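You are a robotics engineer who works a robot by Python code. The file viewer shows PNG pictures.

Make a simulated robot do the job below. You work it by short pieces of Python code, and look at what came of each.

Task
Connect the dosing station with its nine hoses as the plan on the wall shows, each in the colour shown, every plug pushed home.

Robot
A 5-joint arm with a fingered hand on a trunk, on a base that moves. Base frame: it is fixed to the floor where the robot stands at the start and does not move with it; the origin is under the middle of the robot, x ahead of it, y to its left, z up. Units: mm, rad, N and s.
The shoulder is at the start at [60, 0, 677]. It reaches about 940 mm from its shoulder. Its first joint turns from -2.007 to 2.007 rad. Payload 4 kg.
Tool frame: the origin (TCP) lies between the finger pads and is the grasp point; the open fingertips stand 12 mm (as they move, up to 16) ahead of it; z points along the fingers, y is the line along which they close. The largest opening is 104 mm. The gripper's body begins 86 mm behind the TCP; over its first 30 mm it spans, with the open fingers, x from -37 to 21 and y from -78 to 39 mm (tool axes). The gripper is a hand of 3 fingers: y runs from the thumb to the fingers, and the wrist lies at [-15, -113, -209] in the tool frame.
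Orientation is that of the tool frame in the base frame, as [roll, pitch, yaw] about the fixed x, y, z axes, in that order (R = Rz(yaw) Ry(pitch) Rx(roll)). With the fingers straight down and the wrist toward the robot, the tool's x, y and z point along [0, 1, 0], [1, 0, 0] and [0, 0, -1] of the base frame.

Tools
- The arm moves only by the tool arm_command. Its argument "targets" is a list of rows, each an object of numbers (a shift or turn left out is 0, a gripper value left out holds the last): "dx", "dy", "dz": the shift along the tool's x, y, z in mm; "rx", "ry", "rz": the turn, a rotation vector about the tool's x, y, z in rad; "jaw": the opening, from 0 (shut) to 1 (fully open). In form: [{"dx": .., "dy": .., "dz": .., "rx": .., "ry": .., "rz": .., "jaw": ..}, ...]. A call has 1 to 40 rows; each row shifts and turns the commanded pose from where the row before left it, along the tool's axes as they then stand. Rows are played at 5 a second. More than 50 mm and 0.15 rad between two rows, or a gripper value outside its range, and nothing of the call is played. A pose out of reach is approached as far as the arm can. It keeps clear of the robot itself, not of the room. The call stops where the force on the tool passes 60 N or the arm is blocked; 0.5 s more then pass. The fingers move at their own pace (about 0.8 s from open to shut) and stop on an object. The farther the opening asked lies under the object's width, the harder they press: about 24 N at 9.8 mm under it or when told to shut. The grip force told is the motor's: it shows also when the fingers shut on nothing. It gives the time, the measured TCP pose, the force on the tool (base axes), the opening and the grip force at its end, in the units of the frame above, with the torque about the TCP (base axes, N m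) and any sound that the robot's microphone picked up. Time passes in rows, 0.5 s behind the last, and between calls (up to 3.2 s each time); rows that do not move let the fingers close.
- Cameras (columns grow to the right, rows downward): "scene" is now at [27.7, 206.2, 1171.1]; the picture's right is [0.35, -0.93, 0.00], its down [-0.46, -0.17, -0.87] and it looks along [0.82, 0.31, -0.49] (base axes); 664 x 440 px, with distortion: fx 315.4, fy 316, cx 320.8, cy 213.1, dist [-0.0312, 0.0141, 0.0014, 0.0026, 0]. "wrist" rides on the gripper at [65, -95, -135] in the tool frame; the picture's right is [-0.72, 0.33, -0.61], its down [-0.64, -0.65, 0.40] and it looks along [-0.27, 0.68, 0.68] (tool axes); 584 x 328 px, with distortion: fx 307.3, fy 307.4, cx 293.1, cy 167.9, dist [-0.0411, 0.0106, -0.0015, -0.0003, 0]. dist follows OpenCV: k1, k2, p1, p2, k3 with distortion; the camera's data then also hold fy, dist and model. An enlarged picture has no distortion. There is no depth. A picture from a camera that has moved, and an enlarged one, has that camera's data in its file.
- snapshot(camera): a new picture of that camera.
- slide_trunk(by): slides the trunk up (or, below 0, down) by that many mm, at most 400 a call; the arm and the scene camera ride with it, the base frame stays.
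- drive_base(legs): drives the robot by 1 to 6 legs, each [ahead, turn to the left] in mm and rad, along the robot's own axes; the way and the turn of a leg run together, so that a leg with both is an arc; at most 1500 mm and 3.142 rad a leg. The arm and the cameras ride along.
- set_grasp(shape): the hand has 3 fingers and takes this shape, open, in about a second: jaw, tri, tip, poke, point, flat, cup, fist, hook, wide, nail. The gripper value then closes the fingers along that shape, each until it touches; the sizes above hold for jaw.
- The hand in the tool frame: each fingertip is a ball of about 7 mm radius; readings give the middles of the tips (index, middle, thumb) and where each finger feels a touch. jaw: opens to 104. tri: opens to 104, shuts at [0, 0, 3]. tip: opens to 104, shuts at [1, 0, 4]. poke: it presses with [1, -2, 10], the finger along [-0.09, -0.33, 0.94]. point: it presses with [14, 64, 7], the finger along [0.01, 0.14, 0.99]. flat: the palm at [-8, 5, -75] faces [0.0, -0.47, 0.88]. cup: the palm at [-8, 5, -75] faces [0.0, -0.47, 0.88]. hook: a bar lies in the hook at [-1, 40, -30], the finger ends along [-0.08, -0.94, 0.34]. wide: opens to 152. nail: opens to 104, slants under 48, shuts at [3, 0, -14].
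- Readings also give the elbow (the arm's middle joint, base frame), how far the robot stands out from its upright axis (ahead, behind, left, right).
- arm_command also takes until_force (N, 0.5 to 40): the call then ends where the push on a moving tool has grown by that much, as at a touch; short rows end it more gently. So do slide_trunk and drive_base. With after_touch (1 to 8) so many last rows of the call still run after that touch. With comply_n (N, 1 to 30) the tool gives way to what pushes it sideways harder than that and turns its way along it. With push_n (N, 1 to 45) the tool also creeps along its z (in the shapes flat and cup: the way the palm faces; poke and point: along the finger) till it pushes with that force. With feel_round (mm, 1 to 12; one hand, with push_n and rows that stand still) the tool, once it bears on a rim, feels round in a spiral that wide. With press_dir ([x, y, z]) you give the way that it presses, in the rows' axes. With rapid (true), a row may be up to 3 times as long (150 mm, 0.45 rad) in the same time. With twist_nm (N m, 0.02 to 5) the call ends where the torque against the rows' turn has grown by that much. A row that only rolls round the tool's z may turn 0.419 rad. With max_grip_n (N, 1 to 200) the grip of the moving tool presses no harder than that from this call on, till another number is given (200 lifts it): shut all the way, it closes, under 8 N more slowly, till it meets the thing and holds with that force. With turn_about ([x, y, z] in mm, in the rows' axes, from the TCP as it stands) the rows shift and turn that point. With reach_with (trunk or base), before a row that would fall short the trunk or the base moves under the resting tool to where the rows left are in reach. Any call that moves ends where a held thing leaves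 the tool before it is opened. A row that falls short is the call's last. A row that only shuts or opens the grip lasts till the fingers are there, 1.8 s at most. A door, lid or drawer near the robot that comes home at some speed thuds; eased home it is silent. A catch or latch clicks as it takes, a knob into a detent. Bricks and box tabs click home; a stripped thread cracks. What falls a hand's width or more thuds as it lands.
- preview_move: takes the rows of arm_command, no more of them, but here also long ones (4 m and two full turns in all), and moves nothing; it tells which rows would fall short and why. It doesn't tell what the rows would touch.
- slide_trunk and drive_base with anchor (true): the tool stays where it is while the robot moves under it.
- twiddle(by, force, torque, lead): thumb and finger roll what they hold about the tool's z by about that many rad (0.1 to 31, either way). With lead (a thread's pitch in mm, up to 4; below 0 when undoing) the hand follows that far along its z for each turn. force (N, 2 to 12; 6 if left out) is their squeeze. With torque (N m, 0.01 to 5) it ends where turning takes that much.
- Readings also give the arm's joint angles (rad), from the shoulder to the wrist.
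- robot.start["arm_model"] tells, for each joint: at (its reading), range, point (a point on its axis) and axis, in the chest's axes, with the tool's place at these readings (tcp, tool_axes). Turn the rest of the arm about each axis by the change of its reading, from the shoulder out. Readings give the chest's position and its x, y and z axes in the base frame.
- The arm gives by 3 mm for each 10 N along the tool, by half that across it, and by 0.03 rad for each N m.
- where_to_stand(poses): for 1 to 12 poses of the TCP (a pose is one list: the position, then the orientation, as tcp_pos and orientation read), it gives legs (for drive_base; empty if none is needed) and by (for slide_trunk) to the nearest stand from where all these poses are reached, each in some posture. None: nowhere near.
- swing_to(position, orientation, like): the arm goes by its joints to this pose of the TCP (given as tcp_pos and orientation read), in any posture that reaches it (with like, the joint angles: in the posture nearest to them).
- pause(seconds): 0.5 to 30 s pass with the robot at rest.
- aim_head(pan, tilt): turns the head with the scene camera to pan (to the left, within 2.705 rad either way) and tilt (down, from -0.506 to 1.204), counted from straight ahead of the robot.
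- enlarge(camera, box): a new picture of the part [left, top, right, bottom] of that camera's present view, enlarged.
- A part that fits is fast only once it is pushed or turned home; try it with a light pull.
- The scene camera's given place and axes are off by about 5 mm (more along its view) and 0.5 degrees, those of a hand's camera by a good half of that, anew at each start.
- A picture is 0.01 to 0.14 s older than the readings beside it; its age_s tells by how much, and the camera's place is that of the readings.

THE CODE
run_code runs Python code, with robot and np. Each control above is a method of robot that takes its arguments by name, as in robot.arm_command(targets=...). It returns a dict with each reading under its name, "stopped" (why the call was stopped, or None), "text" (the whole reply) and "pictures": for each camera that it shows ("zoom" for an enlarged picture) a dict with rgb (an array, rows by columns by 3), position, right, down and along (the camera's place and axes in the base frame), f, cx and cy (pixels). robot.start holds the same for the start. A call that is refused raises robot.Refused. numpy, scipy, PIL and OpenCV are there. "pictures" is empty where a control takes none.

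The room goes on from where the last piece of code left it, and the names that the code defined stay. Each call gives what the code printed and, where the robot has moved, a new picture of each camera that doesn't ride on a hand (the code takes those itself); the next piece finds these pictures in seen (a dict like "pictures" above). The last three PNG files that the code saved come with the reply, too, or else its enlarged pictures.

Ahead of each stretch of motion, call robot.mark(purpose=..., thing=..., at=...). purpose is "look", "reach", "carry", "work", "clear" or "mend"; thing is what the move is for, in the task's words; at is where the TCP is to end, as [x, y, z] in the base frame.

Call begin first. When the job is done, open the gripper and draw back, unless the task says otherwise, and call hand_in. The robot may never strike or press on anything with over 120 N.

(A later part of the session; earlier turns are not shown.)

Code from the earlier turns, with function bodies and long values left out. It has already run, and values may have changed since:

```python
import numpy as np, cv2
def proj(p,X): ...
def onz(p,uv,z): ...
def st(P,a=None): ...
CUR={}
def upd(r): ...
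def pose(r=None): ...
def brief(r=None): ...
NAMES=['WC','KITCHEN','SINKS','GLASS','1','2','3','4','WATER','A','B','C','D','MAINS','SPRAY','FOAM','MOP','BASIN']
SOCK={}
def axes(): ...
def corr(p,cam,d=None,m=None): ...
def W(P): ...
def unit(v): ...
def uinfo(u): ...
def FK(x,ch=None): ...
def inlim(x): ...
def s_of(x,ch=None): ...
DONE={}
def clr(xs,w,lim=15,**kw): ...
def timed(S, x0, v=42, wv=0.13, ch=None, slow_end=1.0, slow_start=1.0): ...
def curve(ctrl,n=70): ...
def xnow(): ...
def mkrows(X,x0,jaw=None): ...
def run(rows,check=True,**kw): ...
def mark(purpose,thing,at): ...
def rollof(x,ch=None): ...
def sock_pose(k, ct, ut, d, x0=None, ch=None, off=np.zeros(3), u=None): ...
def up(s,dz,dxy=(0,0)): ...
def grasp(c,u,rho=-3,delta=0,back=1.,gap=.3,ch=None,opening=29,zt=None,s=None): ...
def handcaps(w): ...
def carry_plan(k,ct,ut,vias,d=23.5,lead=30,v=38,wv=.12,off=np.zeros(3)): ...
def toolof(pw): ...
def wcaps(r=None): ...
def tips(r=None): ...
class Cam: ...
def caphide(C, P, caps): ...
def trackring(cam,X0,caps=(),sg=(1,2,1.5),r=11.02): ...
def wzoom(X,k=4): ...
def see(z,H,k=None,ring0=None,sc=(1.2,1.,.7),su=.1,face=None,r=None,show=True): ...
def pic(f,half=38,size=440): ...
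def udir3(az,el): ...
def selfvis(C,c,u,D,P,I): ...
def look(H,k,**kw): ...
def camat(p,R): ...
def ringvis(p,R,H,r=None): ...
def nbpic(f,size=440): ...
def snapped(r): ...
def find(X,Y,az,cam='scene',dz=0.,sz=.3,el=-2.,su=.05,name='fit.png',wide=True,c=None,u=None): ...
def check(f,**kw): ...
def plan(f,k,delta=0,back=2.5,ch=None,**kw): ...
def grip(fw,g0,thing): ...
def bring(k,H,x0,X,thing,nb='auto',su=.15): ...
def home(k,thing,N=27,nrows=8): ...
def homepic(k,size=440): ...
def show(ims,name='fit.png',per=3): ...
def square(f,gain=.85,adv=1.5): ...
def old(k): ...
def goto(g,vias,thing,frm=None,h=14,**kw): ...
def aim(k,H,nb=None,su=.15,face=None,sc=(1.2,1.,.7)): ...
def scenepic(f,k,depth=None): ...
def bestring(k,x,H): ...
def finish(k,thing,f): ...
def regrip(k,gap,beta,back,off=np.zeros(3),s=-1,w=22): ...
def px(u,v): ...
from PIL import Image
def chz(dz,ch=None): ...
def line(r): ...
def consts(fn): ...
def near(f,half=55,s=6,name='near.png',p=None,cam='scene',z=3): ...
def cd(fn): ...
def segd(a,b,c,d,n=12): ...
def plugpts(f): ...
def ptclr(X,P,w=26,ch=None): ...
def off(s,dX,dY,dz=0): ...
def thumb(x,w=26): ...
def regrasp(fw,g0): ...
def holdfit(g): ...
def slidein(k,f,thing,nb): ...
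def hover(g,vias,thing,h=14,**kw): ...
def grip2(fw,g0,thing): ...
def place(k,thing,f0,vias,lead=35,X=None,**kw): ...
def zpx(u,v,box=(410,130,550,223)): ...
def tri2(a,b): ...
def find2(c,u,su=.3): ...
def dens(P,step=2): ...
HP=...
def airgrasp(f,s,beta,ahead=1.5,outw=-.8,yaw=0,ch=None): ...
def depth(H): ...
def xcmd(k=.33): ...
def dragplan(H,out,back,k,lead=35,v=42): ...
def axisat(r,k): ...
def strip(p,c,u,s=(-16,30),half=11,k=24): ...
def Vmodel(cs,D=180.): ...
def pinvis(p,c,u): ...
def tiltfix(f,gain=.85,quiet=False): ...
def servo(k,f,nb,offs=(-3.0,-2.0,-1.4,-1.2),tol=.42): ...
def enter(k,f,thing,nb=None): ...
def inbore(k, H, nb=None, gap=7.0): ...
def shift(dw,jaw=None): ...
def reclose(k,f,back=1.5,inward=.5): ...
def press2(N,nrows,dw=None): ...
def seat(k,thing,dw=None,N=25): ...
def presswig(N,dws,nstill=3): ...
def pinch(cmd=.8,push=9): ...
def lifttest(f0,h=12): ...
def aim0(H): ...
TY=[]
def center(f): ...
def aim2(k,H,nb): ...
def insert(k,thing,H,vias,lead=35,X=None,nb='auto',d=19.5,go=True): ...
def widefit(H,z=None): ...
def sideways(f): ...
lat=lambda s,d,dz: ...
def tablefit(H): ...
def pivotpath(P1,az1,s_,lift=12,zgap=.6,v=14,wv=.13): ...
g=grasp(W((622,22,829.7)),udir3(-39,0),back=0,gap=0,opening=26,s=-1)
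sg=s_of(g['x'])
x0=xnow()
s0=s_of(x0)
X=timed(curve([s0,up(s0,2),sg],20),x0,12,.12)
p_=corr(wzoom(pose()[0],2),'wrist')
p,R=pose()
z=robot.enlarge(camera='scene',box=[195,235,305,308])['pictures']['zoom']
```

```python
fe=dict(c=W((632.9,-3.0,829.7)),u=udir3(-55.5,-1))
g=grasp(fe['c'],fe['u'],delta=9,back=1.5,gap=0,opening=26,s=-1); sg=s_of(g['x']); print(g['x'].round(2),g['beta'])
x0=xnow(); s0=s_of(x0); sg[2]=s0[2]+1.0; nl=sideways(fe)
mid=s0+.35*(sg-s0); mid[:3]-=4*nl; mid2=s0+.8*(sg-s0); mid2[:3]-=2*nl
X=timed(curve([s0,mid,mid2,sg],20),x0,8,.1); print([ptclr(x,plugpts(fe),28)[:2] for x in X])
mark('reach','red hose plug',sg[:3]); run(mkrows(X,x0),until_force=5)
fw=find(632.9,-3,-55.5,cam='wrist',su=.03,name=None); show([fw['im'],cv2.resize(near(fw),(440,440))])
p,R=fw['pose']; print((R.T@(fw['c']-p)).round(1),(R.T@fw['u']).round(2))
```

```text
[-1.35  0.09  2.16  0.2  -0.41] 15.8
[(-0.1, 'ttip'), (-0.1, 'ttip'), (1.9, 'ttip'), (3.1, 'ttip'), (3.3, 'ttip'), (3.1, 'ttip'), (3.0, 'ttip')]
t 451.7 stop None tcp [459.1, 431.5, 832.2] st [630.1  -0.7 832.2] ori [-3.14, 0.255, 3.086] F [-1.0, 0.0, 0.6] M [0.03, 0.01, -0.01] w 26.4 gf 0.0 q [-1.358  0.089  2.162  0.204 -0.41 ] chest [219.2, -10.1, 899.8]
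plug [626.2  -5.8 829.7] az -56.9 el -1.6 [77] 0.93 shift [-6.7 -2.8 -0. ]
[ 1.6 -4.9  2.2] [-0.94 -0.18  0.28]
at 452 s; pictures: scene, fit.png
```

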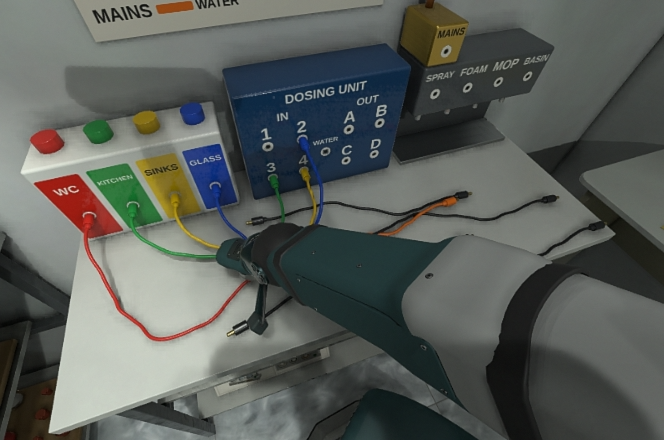

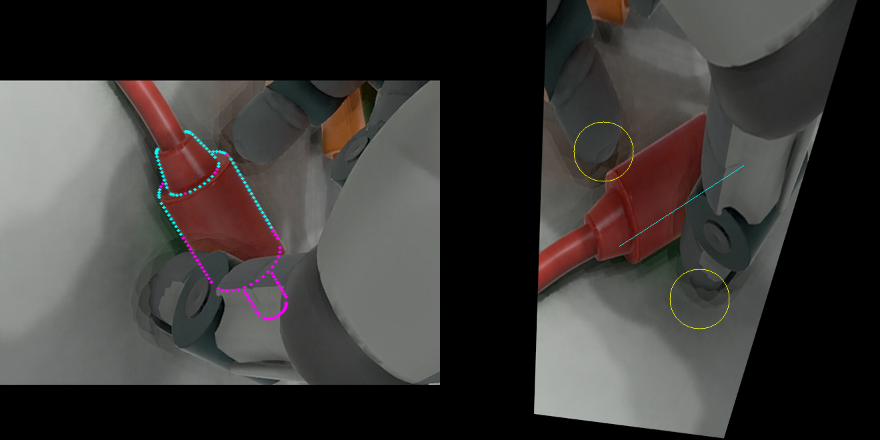

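```python
p,R=pose(); dn=[float(v) for v in R.T@[0,0,-1]]
r=run([dict(),dict(),dict(jaw=0),dict()],check=False,push_n=6.5,press_dir=dn,max_grip_n=200); tips()
if r['gripper_force']<15: upd(robot.pause(seconds=.5)); brief()
f0=tablefit(dict(ct=np.array([1.6,-.8,2.2]),ut=unit(np.array([-.95,-.1,.28]))))
mark('carry','red hose plug',SOCK['1']-33*axes()[0]); H1,m=lifttest(f0); del TY[:]; center(H1); print(H1['ct'].round(2)); show([f0['im'],H1['im']])
xs,e=sock_pose('1',H1['ct'],H1['ut'],6.5); print(xs.round(2),rollof(xs).round(),clr(xs,14,25))
cd(ringvis); cd(bestring); cd(camat)
```

```text
t 453.1 stop None tcp [459.9, 433.4, 833.2] st [631.9   0.1 833.2] ori [3.132, 0.257, 3.083] F [0.0, 2.9, 7.8] M [0.22, 0.0, 0.01] w 6.6 gf 13.1 q [-1.358  0.089  2.164  0.19  -0.408] chest [218.9, -10.3, 899.9]
  > mean force: [-0.75, 1.6, 6.03]
  > touch: [[2.0, 17.3, 12.7], -, [-1.5, -7.4, 3.8]]
   tips [0.1, 14.6, 5.8] [0.1, -14.1, 4.2] mid [-8.6, -4.0, -48.2]
t 453.7 stop None tcp [460.1, 433.2, 833.1] st [631.9  -0.1 833.1] ori [3.132, 0.257, 3.083] F [1.4, 3.4, 7.4] M [0.16, -0.01, 0.04] w 5.3 gf 24.1 q [-1.358  0.089  2.164  0.19  -0.408] chest [219.0, -10.3, 899.8]
plug [633.3  -1.8 829.7] az -48.9 el -0.2 [76] 0.94 shift [ 2.6 -1.8  0. ]
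   ct [0.9 1.5 3.2] beta 15.0 yaw -2.1 ahead 0.6 outward -0.05
t 454.6 stop None tcp [459.9, 431.9, 843.7] st [630.9  -0.9 843.7] ori [-3.14, 0.254, 3.084] F [-0.1, 0.5, 0.1] M [-0.02, 0.01, 0.01] w 4.4 gf 10.6 q [-1.356  0.073  2.145  0.237 -0.41 ] chest [219.2, -10.1, 899.8]
  > touch: [[1.0, 9.5, 5.4], -, [-1.5, -8.6, 3.8]]
in hand [0.79 0.54 3.39] beta 12.1 yaw -0.6 az -47.2 el 2.6 inl [81] 1.00
   m [0.4 0.3] axis-tp 0.07 gf 10.6
[1.   0.23 2.94]
[-1.17  0.69  0.8   1.48 -1.46] 35.0 {'bottles': (13.4, 'palm', 0), 'unit': (7.0, 'm2', 0)}
ringvis: camat p, R C2 =>cam; wcaps r copy pop_jump_if_ CUR p, R C3 =>caps; p R, H 'ct' [] @ + =>c; R H 'ut' [] @ =>u; axes C0 unpack_seque =>n, l; =>z; np .cos _th C1 None None build_slice2 None build_tuple2 [] l * np .sin _th C1 None None build_slice2 None build_tuple2 [] z * + None None 5 build_slice3 [] =>D; caps, c 20 u * - c 22 u * + 8.0 build_tuple3 build_list1 + handcaps 14 C1 get_iter nm a b r_ swap build_list0 swap get_iter for_iter unpack_seque =>nm, a; =>b, r_; nm ('prox', 'm1', 'palm') contains_op pop_jump_if_ jump_backwar p, R a @ + p, R b @ + r_ build_tuple3 list_append jump_backwar end_for swap =>r_; =>b; =>a; =>nm; + =>caps; build_map0 =>o; NAMES get_iter for_iter =>k; k DONE contains_op pop_jump_if_ SOCK k [] cam 'position' [] - cam 'along' [] @ 60 bool(<) pop_jump_if_ jump_backwar SOCK k [] 12 D * + =>P; proj cam P C2 =>uv; caphide cam 'position' [] P caps C3 unary_invert uv None None build_slice2 0 build_tuple2 [] 3 > & uv None None build_slice2 0 build_tuple2 [] 581 < & uv None None build_slice2 1 build_tuple2 [] 3 > & uv None None build_slice2 1 build_tuple2 [] 325 < & =>v; SOCK k [] cam 'position' [] - =>d; round v .mean C0 2 C2 round np .linalg .norm d C1 C1 round float unit d C1 n @ C1 2 C2 build_tuple3 o k =>;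 jump_backwar end_for o .items C0 get_iter k v swap build_map0 swap get_iter for_iter unpack_seque =>k; =>v; v 0 [] 0.3 bool(>) pop_jump_if_ jump_backwar k v map_add jump_backwar end_for swap =>v; =>k; return_value swap swap =>r_; =>b; =>a; =>nm; reraise swap swap =>v; =>k; reraise 

bestring: ringvis build_list0 FK x C1 list_extend H list_append C6 C0 =>v; print 'visible' v C2 k, v contains_op pop_jump_if_ v, k [] 0 [] 0.6 bool(>) pop_jump_if_ k return_value v get_iter j swap build_list0 swap get_iter for_iter =>j; v j [] 0 [] 0.55 bool(>) pop_jump_if_ jump_backwar np .linalg .norm SOCK j [] SOCK k [] - C1 150 1 v, j [] 0 [] - * + j build_tuple2 list_append jump_backwar end_for =>c; =>j; c pop_jump_if_ min c C1 1 [] return_value None return_value swap swap =>j; reraise 

camat: R CAMT 1 [] @ =>Rc; corr dict meta W4 C1 p, R CAMT 0 [] @ + Rc None None build_slice2 0 build_tuple2 [] Rc None None build_slice2 1 build_tuple2 [] Rc None None build_slice2 2 build_tuple2 [] ('position', 'right', 'down', 'along') C5 'wrist' C2 return_value
at 455 s; pictures: scene, fit.png
```

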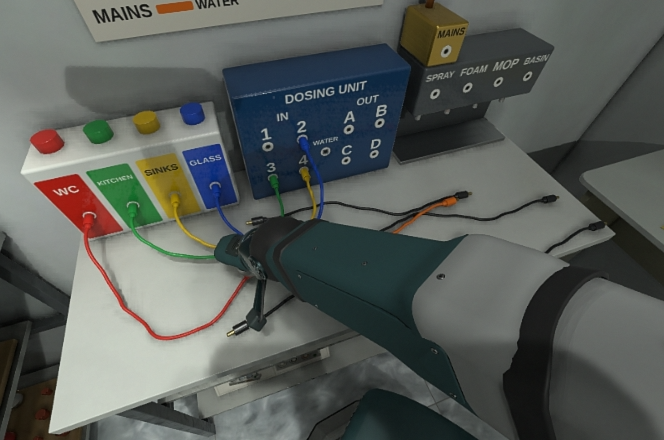

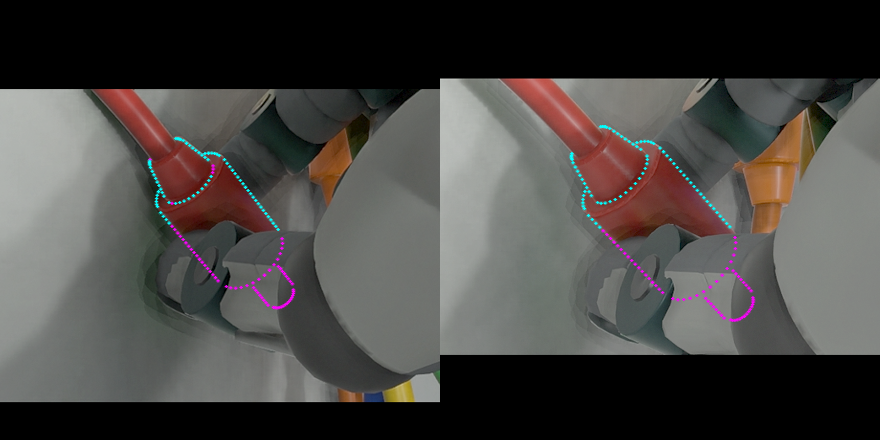

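```python
_wcaps0=wcaps
def wcaps(r,p,R):
    n=axes()[0]; return list(_wcaps0(r,p,R))+[(SOCK[k]-8*n,SOCK[k]-22*n,9.0) for k in DONE if np.linalg.norm(SOCK[k]-12*n-p)>25]
def ringvis(p,R,H,r=None):
    cam=camat(p,R); caps=wcaps(r or CUR,p,R); c=p+R@H['ct']; u=R@H['ut']; n,l,z=axes(); th=np.linspace(0,2*np.pi,18,endpoint=False)
    D=np.cos(th)[:,None]*l+np.sin(th)[:,None]*z
    caps=caps+[(c-20*u,c+22*u,8.0)]+[(p+R@a,p+R@b,r_) for nm,a,b,r_ in handcaps(14) if nm in('prox','m1','palm')]; o={}
    for k in NAMES:
        if (SOCK[k]-cam['position'])@cam['along']<60: continue
        P=SOCK[k]+12*D; uv=proj(cam,P); v=~caphide(cam['position'],P,caps)&(uv[:,0]>3)&(uv[:,0]<581)&(uv[:,1]>3)&(uv[:,1]<325); d=SOCK[k]-cam['position']
        o[k]=(round(float(v.mean()),2),round(np.linalg.norm(d)),round(float(unit(d)@n),2))
    return {k:v for k,v in o.items() if v[0]>.3}
xs,e=sock_pose('1',H1['ct'],H1['ut'],19.5); print(bestring('1',xs,H1)); cam=camat(*FK(xs))
for k in ('1','2','3','4','GLASS','WATER'): print(k,np.round(proj(cam,SOCK[k])))
print(st(cam['position']).round())
```

```text
visible {'KITCHEN': (0.78, 385, 0.32), 'SINKS': (0.78, 330, 0.38), '4': (0.72, 277, 0.45)}
4
1 [311. 265.]
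2 [227. 354.]
3 [265. 221.]
4 [203. 281.]
GLASS [367. 132.]
WATER [157. 364.]
[ 688.  -96. 1120.]
at 455 s; pictures: none, as the robot has not moved
```

```python
def ringM(k,f,nbs):
    p1,R1=f['pose']; C=f['pics'][0]['position']; J=[np.diag([1/1.0]*3+[1/.002]*3)]; e=[np.zeros(6)]; used=[]
    sk=lambda v:np.array([[0,-v[2],v[1]],[v[2],0,-v[0]],[-v[1],v[0],0]]); f['nbs']=[]
    for j in nbs:
        z2=wzoom(SOCK[j],4); p2,R2=toolof(z2); cam=Cam(corr(z2,'wrist')); caps=wcaps(CUR,p2,R2)+[(f['c']-20*f['u'],f['c']+22*f['u'],9.5)]
        rg=trackring(cam,SOCK[j],caps,sg=(1.2,1.5,1.2)); f['nbs'].append((cam.p,rg))
        if rg['n']<22 or rg['n']<.5*rg['of']: used.append((j,'bad',rg['n'],rg['of'])); continue
        X=p1+R1@(R2.T@(rg['X']-p2)); v=unit(SOCK[j]-C); a=unit(np.cross(v,[1,0,0.3])); b=np.cross(v,a)
        Wt=np.array([a/.25,b/.25,v/2.0]); J.append(Wt@np.c_[np.eye(3),-sk(SOCK[j]-C)]); e.append(Wt@(X-SOCK[j])); used.append((j,rg['n'],st(X-SOCK[j]).round(1).tolist()))
    d=np.linalg.lstsq(np.vstack(J),np.concatenate(e),rcond=None)[0]; X=SOCK[k]+d[:3]+np.cross(d[3:],SOCK[k]-C)
    f['ring']=dict(X=X,n=sum(u[1] for u in used if u[1]!='bad'),of=0,pts=np.zeros((0,3))); f['err']=st(f['c']+25.2*f['u']-X)
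    print('   rings',used,'->',st(X-SOCK[k]).round(1)); return f
_aimOld=aim
def aim(k,H,nb,su=.15,face=None,sc=(1.2,1,.7)):
    if not isinstance(nb,(list,tuple)): return _aimOld(k,H,nb,su,face,sc)
    p,R=pose(); z=wzoom(p+R@H['ct'],4); f=see(z,H,None,su=su,face=face,sc=sc)
    if f['frac']<.75 and face is None: f=widefit(H,z)
    return ringM(k,f,nb)
NB=['4','SINKS','KITCHEN']
x0,X=carry_plan('1',H1['ct'],H1['ut'],[((628,0,885),.02),((640,-35,950),.4),((715,-80,972),.9)],d=20.5,lead=35,v=44,wv=.145)
print(ptclr(X,HP['blue'],14)); assert all(inlim(x) for x in X)
mark('carry','red hose plug',FK(X[-1])[0]); run(mkrows(X,x0))
f=aim2('1',H1,NB); show([pic(f),scenepic(f,'1')])
```

```text
rows 13 lim True path {'table': (16.8, 'ttip', 0), 'unit': (16.8, 'wrist', 12)} pin gap 7.3 home {'bottles': (8.0, 'palm', 0), 'unit': (0.5, 'm2', 0)} roll 35.0 q [-1.165  0.725  0.739  1.51  -1.461]
(50.2, 'ttip', 12)
t 457.9 stop None tcp [627.9, 471.5, 968.0] st [780.4 -87.3 968. ] ori [-2.515, 0.168, -2.253] F [-1.2, 0.0, 0.3] M [0.0, -0.06, -0.01] w 3.0 gf 24.2 q [-1.175  0.623  0.908  1.442 -1.452] chest [219.1, -10.0, 899.8]
  > touch: [[1.9, 10.0, 4.2], -, [0.0, -6.9, 3.3]]
in hand [1.27 0.87 2.61] beta 14.6 yaw -2.3 az -2.8 el -0.7 inl [80] 1.00
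   rings [('4', 35, [1.1, 0.3, 0.5]), ('SINKS', 50, [1.2, -0.1, 0.9]), ('KITCHEN', 51, [1.3, 0.8, 0.3])] -> [1.1 0.2 0.5]
   -> az -2.8 el -0.7 slid -0.0 tip-ring [-7.7 -1.1  0.6] m -0.9
at 461 s; pictures: scene, fit.png
```

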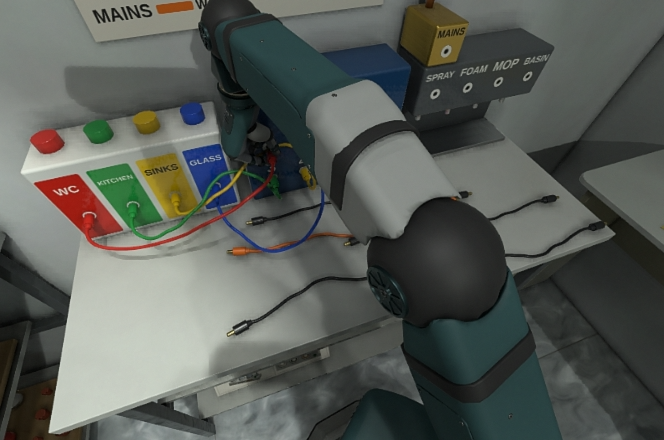

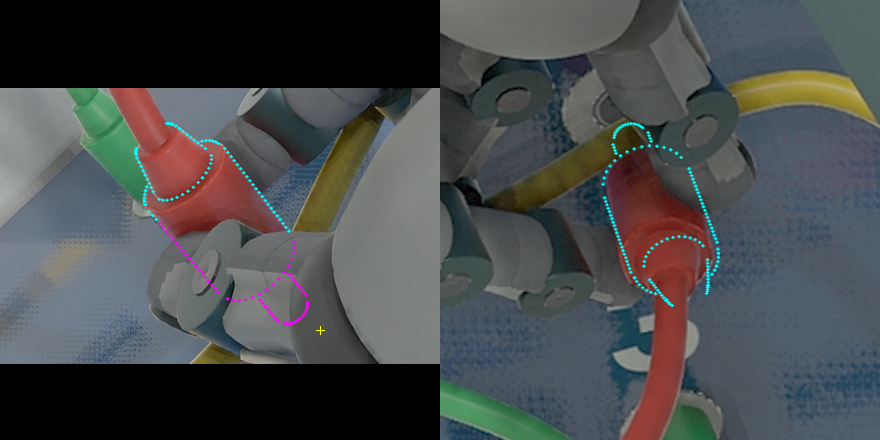

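```python
r=robot.snapshot(camera='scene'); r2=robot.snapshot(camera='wrist')
from PIL import Image
Image.fromarray(r['pictures']['scene']['rgb']).resize((1328,880)).save('a.png')
Image.fromarray(r2['pictures']['wrist']['rgb']).resize((1168,656)).save('b.png')
print(r2['text'])
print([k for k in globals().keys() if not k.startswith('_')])
```

```text
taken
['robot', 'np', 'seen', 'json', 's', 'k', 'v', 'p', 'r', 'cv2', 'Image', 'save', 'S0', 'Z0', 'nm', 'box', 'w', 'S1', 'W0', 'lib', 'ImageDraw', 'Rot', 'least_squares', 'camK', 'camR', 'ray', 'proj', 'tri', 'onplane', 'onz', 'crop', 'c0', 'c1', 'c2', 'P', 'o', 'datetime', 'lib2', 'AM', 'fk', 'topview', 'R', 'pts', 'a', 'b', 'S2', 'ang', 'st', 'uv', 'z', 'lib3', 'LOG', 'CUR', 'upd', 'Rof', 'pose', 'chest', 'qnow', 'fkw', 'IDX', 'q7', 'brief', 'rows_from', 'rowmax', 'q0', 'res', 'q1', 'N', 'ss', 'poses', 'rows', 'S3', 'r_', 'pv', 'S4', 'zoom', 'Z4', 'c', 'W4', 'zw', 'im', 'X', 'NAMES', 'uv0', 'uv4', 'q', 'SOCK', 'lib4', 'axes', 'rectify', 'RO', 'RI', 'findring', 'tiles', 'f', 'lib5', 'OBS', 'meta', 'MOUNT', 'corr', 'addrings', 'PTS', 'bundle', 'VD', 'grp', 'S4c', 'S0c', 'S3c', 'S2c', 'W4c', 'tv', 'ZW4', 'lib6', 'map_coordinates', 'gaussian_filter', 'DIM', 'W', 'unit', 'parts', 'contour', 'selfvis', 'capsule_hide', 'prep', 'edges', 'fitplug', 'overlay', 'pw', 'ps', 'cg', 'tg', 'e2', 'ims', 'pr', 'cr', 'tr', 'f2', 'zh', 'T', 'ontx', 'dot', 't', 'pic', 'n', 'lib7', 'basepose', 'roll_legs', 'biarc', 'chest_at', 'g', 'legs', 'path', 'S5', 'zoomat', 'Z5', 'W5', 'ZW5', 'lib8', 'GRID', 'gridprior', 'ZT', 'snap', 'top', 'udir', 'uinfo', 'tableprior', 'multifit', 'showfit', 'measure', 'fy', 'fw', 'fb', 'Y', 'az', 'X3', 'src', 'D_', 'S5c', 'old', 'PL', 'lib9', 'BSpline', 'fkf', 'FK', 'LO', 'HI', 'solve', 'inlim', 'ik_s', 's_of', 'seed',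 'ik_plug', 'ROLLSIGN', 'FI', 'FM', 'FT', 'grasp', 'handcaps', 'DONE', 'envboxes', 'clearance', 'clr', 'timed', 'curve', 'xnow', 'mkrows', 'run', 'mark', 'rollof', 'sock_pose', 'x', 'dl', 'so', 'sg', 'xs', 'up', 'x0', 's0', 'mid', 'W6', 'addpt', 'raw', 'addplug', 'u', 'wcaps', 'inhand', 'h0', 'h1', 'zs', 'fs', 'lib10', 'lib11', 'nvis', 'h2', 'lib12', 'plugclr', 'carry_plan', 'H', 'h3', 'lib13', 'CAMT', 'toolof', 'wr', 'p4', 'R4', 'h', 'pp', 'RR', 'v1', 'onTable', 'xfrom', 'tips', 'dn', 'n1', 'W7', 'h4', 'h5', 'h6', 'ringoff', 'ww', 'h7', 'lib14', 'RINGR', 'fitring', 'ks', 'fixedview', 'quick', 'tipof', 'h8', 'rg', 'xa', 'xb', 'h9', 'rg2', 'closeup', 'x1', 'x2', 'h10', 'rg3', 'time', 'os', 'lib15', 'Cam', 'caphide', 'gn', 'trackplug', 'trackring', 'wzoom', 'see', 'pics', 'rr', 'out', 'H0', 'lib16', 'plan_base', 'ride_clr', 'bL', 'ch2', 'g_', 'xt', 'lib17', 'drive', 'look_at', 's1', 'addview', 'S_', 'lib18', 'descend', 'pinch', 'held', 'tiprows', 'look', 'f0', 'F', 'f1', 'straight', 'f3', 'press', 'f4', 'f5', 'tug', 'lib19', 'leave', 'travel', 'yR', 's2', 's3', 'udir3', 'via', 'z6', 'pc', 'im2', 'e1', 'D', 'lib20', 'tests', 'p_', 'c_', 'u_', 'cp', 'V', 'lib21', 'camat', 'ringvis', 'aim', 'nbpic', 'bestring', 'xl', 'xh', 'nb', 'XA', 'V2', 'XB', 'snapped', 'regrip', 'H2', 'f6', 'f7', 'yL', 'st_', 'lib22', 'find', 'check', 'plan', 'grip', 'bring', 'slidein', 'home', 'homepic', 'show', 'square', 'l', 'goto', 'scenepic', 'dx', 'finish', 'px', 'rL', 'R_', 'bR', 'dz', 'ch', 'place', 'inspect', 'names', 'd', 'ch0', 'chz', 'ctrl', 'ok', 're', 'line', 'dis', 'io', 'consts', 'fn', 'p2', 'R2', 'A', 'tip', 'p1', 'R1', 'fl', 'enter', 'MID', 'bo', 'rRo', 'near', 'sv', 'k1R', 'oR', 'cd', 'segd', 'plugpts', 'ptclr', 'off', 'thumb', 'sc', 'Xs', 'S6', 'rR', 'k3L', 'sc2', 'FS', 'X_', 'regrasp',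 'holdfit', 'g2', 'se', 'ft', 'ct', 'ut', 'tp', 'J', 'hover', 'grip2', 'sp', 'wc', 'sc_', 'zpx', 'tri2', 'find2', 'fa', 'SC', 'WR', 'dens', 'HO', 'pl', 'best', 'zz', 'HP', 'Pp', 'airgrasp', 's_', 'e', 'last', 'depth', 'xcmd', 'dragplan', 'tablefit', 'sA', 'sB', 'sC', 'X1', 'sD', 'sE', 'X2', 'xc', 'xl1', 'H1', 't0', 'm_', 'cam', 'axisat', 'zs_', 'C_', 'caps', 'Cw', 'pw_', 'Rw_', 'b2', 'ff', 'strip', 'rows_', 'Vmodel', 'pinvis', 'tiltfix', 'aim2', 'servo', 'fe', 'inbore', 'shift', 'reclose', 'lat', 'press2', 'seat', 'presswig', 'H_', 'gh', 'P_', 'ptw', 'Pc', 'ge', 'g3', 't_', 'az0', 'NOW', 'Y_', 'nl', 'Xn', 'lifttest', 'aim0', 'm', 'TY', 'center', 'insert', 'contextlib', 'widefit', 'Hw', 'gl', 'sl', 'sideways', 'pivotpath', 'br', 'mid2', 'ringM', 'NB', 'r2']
at 465 s; pictures: a.png, b.png
```

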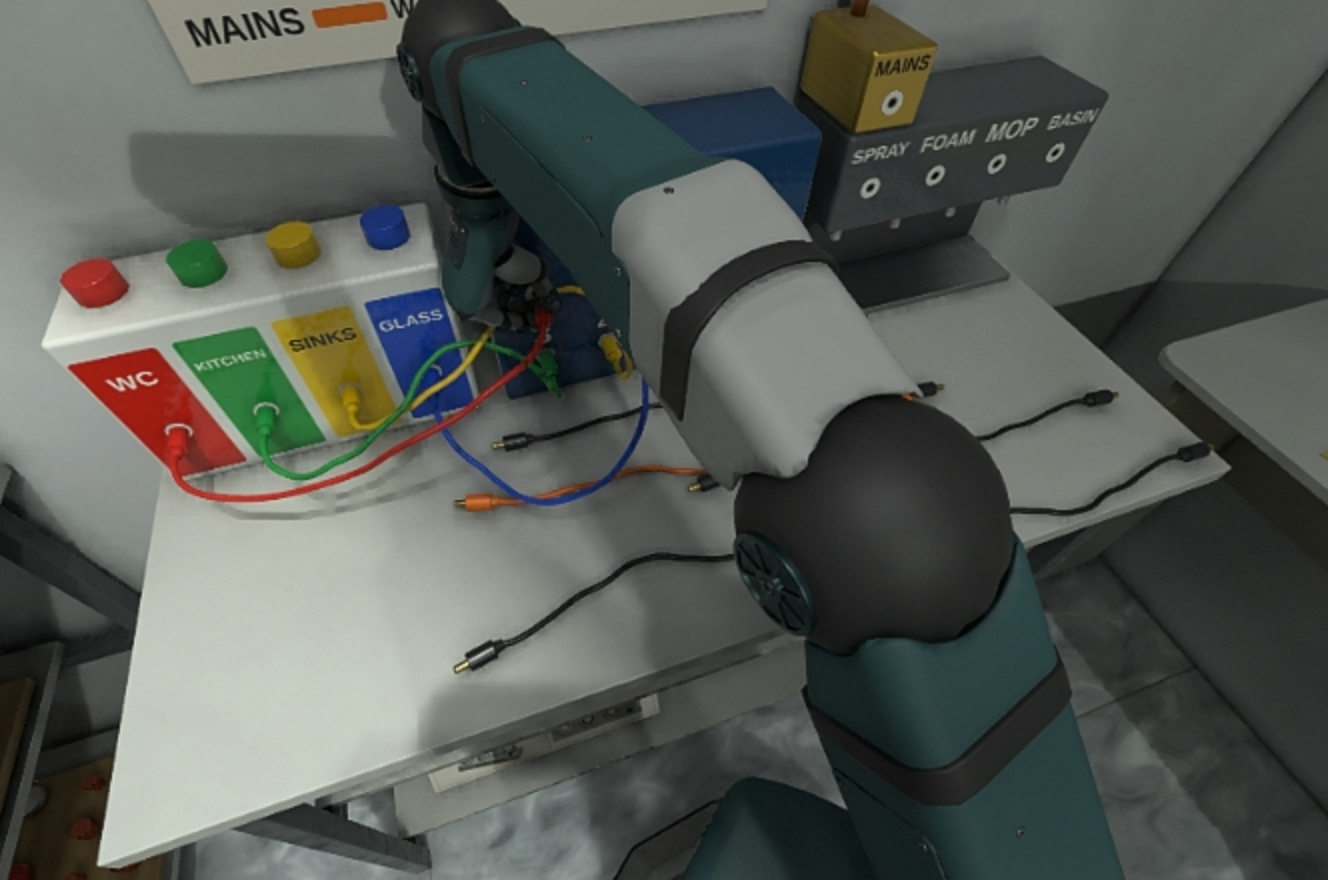

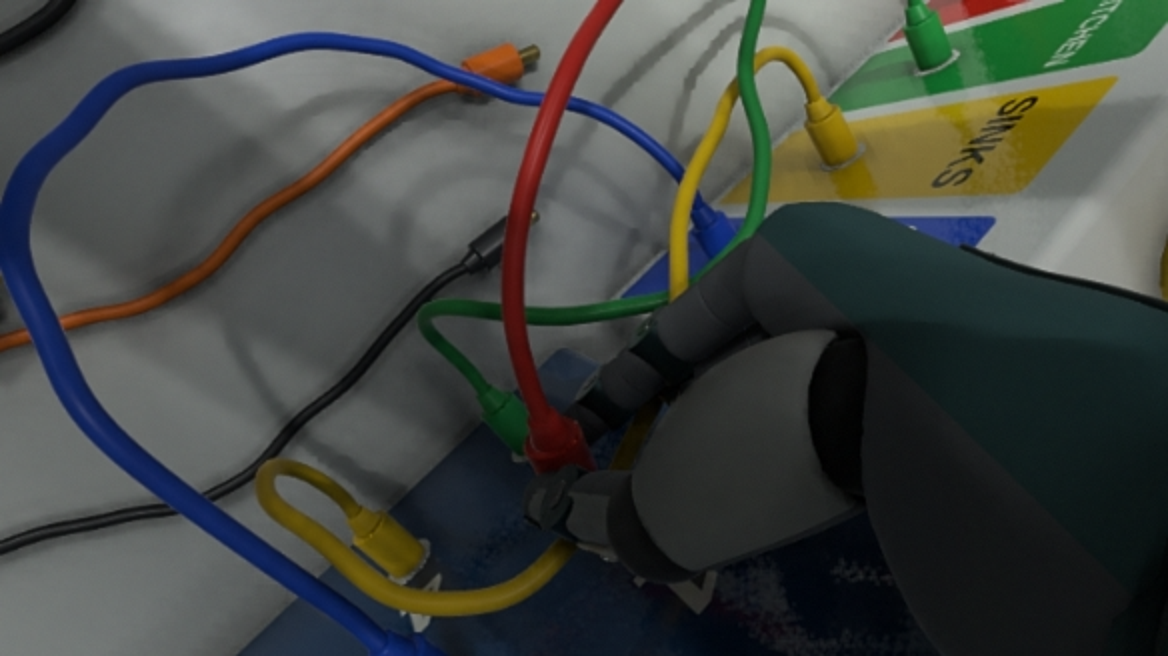

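```python
a=robot.enlarge(camera='wrist',box=[220,160,380,320])
b=robot.enlarge(camera='scene',box=[200,110,340,220])
Image.fromarray(a['pictures']['zoom']['rgb']).save('a.png')
Image.fromarray(b['pictures']['zoom']['rgb']).save('b.png')
ia=a['pictures']['zoom']['rgb'].astype(float); ia=np.clip((ia/255)**0.55*255,0,255).astype(np.uint8)
Image.fromarray(ia).save('a.png')
ib=b['pictures']['zoom']['rgb'].astype(float); ib=np.clip((ib/255)**0.6*255,0,255).astype(np.uint8)
Image.fromarray(ib).save('b.png')
print(ia.shape,ib.shape)
import inspect as I_
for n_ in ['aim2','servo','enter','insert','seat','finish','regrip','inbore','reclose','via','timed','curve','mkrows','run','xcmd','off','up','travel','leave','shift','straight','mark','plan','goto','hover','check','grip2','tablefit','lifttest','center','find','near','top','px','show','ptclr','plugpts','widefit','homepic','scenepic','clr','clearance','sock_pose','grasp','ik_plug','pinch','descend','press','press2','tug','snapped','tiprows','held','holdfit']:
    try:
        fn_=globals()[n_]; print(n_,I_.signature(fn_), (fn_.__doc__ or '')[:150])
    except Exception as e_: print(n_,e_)
```

```text
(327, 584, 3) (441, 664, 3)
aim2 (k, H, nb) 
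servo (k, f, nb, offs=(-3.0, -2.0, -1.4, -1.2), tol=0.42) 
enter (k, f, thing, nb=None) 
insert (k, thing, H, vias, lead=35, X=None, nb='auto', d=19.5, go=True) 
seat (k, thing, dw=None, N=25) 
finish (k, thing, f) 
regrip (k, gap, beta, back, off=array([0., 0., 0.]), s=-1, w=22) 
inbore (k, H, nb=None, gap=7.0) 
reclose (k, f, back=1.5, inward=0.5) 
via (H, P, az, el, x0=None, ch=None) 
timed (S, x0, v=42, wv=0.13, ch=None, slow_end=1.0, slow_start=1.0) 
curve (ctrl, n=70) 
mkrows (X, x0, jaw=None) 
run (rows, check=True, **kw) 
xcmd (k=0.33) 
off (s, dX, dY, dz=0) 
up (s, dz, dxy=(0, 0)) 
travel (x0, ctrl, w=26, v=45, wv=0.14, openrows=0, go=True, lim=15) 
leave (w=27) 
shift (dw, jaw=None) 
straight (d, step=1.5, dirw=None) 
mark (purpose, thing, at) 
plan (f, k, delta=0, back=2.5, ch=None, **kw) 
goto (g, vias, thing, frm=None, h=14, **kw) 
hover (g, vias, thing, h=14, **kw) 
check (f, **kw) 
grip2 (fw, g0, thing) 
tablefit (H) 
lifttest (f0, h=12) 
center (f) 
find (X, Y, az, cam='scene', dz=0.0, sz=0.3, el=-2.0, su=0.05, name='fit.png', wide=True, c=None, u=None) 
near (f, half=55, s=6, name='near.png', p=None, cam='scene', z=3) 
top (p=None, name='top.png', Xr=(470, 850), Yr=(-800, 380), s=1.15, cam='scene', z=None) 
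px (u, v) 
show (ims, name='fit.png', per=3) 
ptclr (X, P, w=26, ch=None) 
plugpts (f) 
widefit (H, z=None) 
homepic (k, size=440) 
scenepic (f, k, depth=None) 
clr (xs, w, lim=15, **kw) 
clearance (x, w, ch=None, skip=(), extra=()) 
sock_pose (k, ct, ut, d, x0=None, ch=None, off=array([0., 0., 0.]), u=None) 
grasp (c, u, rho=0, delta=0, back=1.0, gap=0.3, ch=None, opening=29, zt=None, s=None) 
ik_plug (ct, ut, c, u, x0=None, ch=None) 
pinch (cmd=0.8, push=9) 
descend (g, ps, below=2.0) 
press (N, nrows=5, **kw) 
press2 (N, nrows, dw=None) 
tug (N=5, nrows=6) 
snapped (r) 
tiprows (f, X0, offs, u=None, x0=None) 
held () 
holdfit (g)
at 469 s; pictures: a.png, b.png
```

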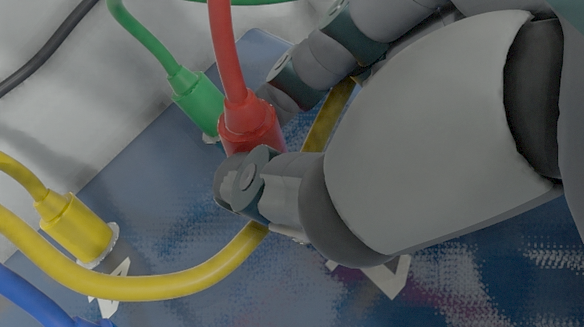

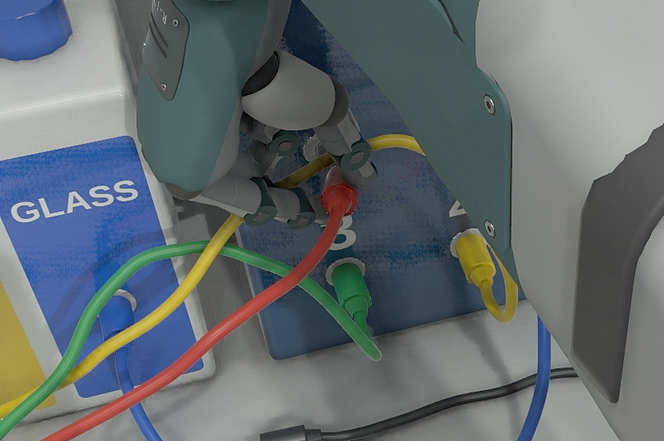

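```python
import re as RE
srcs={k_:v_ for k_,v_ in globals().items() if isinstance(v_,str) and 'def ' in v_ and len(v_)>100}
have={}
for k_,v_ in srcs.items():
    for n_ in RE.findall(r'^def (\w+)',v_,flags=RE.M): have[n_]=k_
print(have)
def srcof(n_):
    if n_ not in have: return None
    t_=srcs[have[n_]]; i_=t_.index('def '+n_+'('); m2=RE.search(r'^(def |[A-Za-z_])',t_[i_+4:].split('\n',1)[1],flags=RE.M)
    body=t_[i_:]; first,rest=body.split('\n',1)
    m2=RE.search(r'^\S',rest,flags=RE.M)
    return first+'\n'+(rest[:m2.start()] if m2 else rest)
for n_ in ['timed','curve','mkrows','run','mark','grasp','ik_plug','sock_pose','clearance','clr','handcaps','envboxes','travel','leave','regrip','straight','press','tug','snapped','tiprows']:
    print(srcof(n_))
```

```text
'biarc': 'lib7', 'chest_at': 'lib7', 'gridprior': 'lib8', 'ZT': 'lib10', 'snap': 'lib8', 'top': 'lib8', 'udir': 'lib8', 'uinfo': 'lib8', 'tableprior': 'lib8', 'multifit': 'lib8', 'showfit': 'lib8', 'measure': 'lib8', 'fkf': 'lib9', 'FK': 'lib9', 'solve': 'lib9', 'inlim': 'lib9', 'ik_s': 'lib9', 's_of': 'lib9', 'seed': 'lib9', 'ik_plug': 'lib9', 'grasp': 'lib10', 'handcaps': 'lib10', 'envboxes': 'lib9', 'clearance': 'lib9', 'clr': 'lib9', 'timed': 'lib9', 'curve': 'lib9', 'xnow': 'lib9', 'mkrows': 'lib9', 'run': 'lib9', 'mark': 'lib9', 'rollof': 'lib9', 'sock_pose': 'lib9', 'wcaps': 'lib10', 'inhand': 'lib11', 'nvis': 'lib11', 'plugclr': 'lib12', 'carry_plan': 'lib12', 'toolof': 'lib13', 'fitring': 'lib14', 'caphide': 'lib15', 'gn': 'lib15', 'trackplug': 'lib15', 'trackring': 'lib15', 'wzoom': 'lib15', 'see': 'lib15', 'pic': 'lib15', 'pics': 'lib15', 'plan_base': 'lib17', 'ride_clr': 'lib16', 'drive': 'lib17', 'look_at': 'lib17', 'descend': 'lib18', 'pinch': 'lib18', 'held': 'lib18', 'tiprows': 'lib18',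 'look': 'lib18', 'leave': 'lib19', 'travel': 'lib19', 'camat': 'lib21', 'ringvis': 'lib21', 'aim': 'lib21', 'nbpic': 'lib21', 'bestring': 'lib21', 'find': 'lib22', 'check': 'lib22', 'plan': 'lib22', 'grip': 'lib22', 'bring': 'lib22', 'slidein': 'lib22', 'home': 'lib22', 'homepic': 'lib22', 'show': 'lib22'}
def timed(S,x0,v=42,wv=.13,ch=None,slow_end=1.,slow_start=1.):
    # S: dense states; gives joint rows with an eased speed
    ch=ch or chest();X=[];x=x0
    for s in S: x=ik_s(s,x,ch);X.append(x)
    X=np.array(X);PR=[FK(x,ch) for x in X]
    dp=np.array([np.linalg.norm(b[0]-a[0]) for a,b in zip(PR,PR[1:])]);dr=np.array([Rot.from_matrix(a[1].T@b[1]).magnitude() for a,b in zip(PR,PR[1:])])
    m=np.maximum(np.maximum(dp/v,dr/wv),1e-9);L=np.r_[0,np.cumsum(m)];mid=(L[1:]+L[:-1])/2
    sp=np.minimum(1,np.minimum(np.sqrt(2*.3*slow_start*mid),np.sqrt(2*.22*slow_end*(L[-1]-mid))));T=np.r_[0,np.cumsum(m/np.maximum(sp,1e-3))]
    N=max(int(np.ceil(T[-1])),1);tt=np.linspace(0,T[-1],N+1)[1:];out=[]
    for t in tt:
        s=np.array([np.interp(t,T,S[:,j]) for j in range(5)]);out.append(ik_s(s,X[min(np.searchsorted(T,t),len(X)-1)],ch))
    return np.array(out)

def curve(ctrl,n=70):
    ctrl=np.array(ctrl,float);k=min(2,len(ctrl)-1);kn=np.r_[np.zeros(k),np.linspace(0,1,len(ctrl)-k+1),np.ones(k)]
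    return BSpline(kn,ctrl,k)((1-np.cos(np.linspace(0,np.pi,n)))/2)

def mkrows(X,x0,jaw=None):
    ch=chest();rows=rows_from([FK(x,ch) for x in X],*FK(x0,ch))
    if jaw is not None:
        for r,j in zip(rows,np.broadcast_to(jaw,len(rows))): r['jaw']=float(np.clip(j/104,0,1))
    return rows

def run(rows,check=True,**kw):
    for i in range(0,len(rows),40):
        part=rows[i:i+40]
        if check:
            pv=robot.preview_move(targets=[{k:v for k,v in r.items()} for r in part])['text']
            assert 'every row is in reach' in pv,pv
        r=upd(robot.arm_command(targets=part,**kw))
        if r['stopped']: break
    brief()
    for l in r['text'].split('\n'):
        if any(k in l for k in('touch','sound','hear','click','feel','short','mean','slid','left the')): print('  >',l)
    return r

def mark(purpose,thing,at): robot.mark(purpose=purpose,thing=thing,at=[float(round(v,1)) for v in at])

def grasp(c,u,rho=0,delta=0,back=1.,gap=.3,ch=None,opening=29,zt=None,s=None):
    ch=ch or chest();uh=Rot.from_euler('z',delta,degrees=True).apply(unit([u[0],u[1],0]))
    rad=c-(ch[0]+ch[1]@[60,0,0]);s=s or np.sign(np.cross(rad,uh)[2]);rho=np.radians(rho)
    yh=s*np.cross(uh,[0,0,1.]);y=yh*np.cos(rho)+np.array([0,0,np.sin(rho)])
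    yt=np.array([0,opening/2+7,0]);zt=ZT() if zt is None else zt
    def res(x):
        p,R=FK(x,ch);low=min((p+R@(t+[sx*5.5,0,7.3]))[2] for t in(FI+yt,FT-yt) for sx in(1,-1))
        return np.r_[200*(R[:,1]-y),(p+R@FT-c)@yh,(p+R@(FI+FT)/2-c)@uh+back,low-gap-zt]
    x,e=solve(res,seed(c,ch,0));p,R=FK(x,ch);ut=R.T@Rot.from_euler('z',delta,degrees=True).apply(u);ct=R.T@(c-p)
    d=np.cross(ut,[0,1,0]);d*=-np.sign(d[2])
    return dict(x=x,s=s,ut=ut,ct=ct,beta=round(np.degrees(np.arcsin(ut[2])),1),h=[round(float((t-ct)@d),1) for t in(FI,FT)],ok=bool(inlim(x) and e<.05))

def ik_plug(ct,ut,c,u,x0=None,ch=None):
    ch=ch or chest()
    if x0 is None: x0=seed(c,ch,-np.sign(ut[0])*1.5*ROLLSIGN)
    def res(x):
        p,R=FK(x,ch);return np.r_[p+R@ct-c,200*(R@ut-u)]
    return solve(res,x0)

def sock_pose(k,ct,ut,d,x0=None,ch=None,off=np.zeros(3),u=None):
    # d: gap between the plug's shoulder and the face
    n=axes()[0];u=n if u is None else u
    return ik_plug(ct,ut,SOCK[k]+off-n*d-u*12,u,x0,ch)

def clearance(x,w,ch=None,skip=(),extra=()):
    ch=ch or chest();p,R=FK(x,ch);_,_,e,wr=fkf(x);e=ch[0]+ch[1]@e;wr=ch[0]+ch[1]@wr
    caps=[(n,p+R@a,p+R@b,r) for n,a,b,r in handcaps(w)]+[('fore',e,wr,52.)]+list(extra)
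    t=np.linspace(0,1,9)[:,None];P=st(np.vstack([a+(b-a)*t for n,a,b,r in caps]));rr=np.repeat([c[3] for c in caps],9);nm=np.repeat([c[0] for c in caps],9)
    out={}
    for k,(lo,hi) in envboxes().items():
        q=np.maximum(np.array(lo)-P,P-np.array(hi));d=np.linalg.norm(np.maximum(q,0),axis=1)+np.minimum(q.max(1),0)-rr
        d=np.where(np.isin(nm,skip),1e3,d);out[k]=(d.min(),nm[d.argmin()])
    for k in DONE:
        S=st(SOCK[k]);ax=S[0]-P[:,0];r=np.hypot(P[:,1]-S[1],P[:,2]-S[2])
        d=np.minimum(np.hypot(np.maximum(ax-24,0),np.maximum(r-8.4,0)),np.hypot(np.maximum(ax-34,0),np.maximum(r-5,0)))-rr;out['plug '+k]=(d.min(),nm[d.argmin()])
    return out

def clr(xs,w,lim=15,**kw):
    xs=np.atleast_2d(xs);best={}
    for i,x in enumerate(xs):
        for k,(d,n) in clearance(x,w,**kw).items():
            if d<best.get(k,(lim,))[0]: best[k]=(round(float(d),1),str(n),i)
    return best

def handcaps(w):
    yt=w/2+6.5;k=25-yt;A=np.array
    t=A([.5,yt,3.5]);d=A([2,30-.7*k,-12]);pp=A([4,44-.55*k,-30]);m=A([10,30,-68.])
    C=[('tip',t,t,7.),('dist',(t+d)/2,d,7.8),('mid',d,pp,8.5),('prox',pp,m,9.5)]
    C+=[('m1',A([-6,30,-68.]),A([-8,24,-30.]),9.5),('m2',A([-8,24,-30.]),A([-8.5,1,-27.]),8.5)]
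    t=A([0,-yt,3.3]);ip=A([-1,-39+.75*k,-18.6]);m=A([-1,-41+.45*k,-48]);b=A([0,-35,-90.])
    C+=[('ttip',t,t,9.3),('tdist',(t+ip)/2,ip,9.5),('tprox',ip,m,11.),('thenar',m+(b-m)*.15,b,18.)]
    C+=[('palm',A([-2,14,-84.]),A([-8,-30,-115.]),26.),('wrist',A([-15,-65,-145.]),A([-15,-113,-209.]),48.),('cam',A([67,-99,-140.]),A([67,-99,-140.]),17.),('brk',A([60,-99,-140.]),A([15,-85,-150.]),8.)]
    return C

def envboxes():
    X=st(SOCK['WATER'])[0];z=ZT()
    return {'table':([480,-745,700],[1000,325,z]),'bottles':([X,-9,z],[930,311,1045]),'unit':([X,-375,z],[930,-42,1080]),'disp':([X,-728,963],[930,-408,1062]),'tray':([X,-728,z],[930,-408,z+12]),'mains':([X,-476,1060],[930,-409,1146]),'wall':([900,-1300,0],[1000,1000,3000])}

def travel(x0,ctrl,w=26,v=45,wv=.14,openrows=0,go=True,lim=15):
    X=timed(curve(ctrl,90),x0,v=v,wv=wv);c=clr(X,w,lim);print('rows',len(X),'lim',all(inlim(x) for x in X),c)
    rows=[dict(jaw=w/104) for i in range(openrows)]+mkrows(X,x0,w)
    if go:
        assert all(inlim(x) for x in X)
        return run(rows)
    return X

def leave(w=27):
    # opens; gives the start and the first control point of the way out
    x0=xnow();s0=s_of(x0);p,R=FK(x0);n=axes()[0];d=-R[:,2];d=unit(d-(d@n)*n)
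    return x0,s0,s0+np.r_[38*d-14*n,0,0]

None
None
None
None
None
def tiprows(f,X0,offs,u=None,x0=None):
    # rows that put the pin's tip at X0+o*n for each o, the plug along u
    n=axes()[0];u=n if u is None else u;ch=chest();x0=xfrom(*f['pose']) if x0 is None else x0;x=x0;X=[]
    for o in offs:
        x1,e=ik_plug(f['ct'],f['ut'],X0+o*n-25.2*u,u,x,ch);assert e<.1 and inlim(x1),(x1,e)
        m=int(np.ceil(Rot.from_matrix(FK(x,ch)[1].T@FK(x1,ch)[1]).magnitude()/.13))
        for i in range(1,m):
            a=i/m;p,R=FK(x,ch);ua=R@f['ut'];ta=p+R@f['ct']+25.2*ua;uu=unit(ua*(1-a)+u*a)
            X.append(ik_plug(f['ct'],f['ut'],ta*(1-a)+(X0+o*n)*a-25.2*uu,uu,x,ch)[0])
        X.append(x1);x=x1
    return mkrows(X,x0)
at 469 s; pictures: none, as the robot has not moved
```

```python
import io as IO, contextlib as CL
def cds(n_):
    b_=IO.StringIO()
    with CL.redirect_stdout(b_): cd(globals()[n_])
    return b_.getvalue()
for n_ in ['s_of','ik_s','xnow','plan','check','find','aim','pinch','descend']:
    print(srcof(n_))
for n_ in ['via','insert','xcmd','off','up']:
    print('##',n_); print(cds(n_))
```

```text
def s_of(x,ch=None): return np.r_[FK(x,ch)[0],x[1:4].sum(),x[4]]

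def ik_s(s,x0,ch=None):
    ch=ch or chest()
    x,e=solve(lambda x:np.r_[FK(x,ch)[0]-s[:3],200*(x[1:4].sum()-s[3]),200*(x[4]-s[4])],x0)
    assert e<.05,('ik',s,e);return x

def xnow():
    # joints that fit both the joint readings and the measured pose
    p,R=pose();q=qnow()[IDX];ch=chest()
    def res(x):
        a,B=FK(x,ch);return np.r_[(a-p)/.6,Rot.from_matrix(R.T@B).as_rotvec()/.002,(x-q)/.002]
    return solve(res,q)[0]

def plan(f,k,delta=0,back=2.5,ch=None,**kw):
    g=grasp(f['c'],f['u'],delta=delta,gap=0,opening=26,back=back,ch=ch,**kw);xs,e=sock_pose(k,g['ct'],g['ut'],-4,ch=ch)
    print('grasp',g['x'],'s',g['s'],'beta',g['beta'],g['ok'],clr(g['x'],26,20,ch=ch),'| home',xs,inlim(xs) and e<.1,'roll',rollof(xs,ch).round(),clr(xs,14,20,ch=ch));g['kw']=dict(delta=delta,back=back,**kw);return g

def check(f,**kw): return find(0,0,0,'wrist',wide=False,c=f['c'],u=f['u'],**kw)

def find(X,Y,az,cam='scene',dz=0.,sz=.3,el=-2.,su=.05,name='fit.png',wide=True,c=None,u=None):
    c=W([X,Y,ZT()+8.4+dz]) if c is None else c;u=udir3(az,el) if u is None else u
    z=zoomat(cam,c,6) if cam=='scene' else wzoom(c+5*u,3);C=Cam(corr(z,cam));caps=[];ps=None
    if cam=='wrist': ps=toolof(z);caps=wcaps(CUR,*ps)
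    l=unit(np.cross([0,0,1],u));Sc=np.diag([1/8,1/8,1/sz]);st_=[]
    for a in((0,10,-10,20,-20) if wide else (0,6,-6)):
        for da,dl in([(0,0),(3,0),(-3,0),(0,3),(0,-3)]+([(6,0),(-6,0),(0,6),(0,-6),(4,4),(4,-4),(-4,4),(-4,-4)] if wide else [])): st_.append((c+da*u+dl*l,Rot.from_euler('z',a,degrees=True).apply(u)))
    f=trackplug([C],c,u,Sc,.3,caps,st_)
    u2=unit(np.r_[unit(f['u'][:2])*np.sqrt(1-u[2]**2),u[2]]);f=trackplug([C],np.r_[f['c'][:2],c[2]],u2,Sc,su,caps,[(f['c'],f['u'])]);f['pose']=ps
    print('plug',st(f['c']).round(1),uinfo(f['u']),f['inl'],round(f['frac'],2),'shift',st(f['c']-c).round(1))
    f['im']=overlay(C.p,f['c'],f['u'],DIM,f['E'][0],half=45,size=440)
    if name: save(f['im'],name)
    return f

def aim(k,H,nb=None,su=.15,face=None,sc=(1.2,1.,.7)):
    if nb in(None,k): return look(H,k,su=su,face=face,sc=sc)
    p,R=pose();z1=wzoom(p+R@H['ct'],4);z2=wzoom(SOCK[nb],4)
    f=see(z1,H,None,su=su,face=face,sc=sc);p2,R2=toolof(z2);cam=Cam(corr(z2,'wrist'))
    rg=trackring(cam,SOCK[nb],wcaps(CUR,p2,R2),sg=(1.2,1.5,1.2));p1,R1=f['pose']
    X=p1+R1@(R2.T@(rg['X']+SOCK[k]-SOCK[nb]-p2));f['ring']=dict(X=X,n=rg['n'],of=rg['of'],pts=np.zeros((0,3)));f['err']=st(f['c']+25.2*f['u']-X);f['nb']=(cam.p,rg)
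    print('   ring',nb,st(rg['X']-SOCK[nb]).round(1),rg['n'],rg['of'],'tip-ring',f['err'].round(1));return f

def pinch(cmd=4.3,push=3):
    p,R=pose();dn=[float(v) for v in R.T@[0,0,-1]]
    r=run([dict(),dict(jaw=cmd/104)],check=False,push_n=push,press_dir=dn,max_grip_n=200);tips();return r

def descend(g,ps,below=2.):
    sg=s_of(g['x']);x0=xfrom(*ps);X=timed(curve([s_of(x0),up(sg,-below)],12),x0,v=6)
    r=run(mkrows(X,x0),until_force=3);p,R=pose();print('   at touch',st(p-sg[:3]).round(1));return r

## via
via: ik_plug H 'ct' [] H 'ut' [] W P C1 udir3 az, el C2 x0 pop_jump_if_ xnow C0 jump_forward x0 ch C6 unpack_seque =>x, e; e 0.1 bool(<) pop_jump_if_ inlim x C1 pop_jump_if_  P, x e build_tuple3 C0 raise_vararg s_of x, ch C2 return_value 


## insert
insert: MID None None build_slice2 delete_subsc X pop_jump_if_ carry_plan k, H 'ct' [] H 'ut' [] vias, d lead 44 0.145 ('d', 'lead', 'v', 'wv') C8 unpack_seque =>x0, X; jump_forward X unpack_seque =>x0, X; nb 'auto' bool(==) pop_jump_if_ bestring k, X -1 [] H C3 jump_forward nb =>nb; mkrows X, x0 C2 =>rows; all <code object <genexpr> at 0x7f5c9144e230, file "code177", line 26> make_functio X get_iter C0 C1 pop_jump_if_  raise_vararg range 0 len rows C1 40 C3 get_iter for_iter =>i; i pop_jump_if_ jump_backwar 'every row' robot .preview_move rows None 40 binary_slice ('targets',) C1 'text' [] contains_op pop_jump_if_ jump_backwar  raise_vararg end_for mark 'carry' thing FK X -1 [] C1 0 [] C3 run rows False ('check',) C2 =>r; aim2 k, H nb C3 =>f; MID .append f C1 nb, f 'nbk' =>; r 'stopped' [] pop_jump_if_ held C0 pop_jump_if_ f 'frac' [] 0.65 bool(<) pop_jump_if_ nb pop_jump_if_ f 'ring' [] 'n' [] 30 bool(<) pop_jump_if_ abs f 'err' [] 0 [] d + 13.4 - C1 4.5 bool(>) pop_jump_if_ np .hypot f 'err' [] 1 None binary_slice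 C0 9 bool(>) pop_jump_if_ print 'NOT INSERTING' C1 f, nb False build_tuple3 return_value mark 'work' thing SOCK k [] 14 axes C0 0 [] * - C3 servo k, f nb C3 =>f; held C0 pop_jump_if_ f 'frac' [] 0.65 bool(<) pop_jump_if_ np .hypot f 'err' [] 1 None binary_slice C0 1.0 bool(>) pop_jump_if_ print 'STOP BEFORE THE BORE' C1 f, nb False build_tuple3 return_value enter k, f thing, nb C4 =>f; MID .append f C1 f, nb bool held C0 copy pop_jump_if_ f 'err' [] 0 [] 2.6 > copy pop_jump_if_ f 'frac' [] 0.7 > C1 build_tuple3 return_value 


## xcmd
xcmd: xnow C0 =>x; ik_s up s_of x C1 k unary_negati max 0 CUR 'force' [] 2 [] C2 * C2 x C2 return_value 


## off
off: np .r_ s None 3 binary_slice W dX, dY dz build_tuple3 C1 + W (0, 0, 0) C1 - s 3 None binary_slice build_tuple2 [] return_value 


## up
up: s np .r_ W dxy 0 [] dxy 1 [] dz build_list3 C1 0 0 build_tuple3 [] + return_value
at 469 s; pictures: none, as the robot has not moved
```

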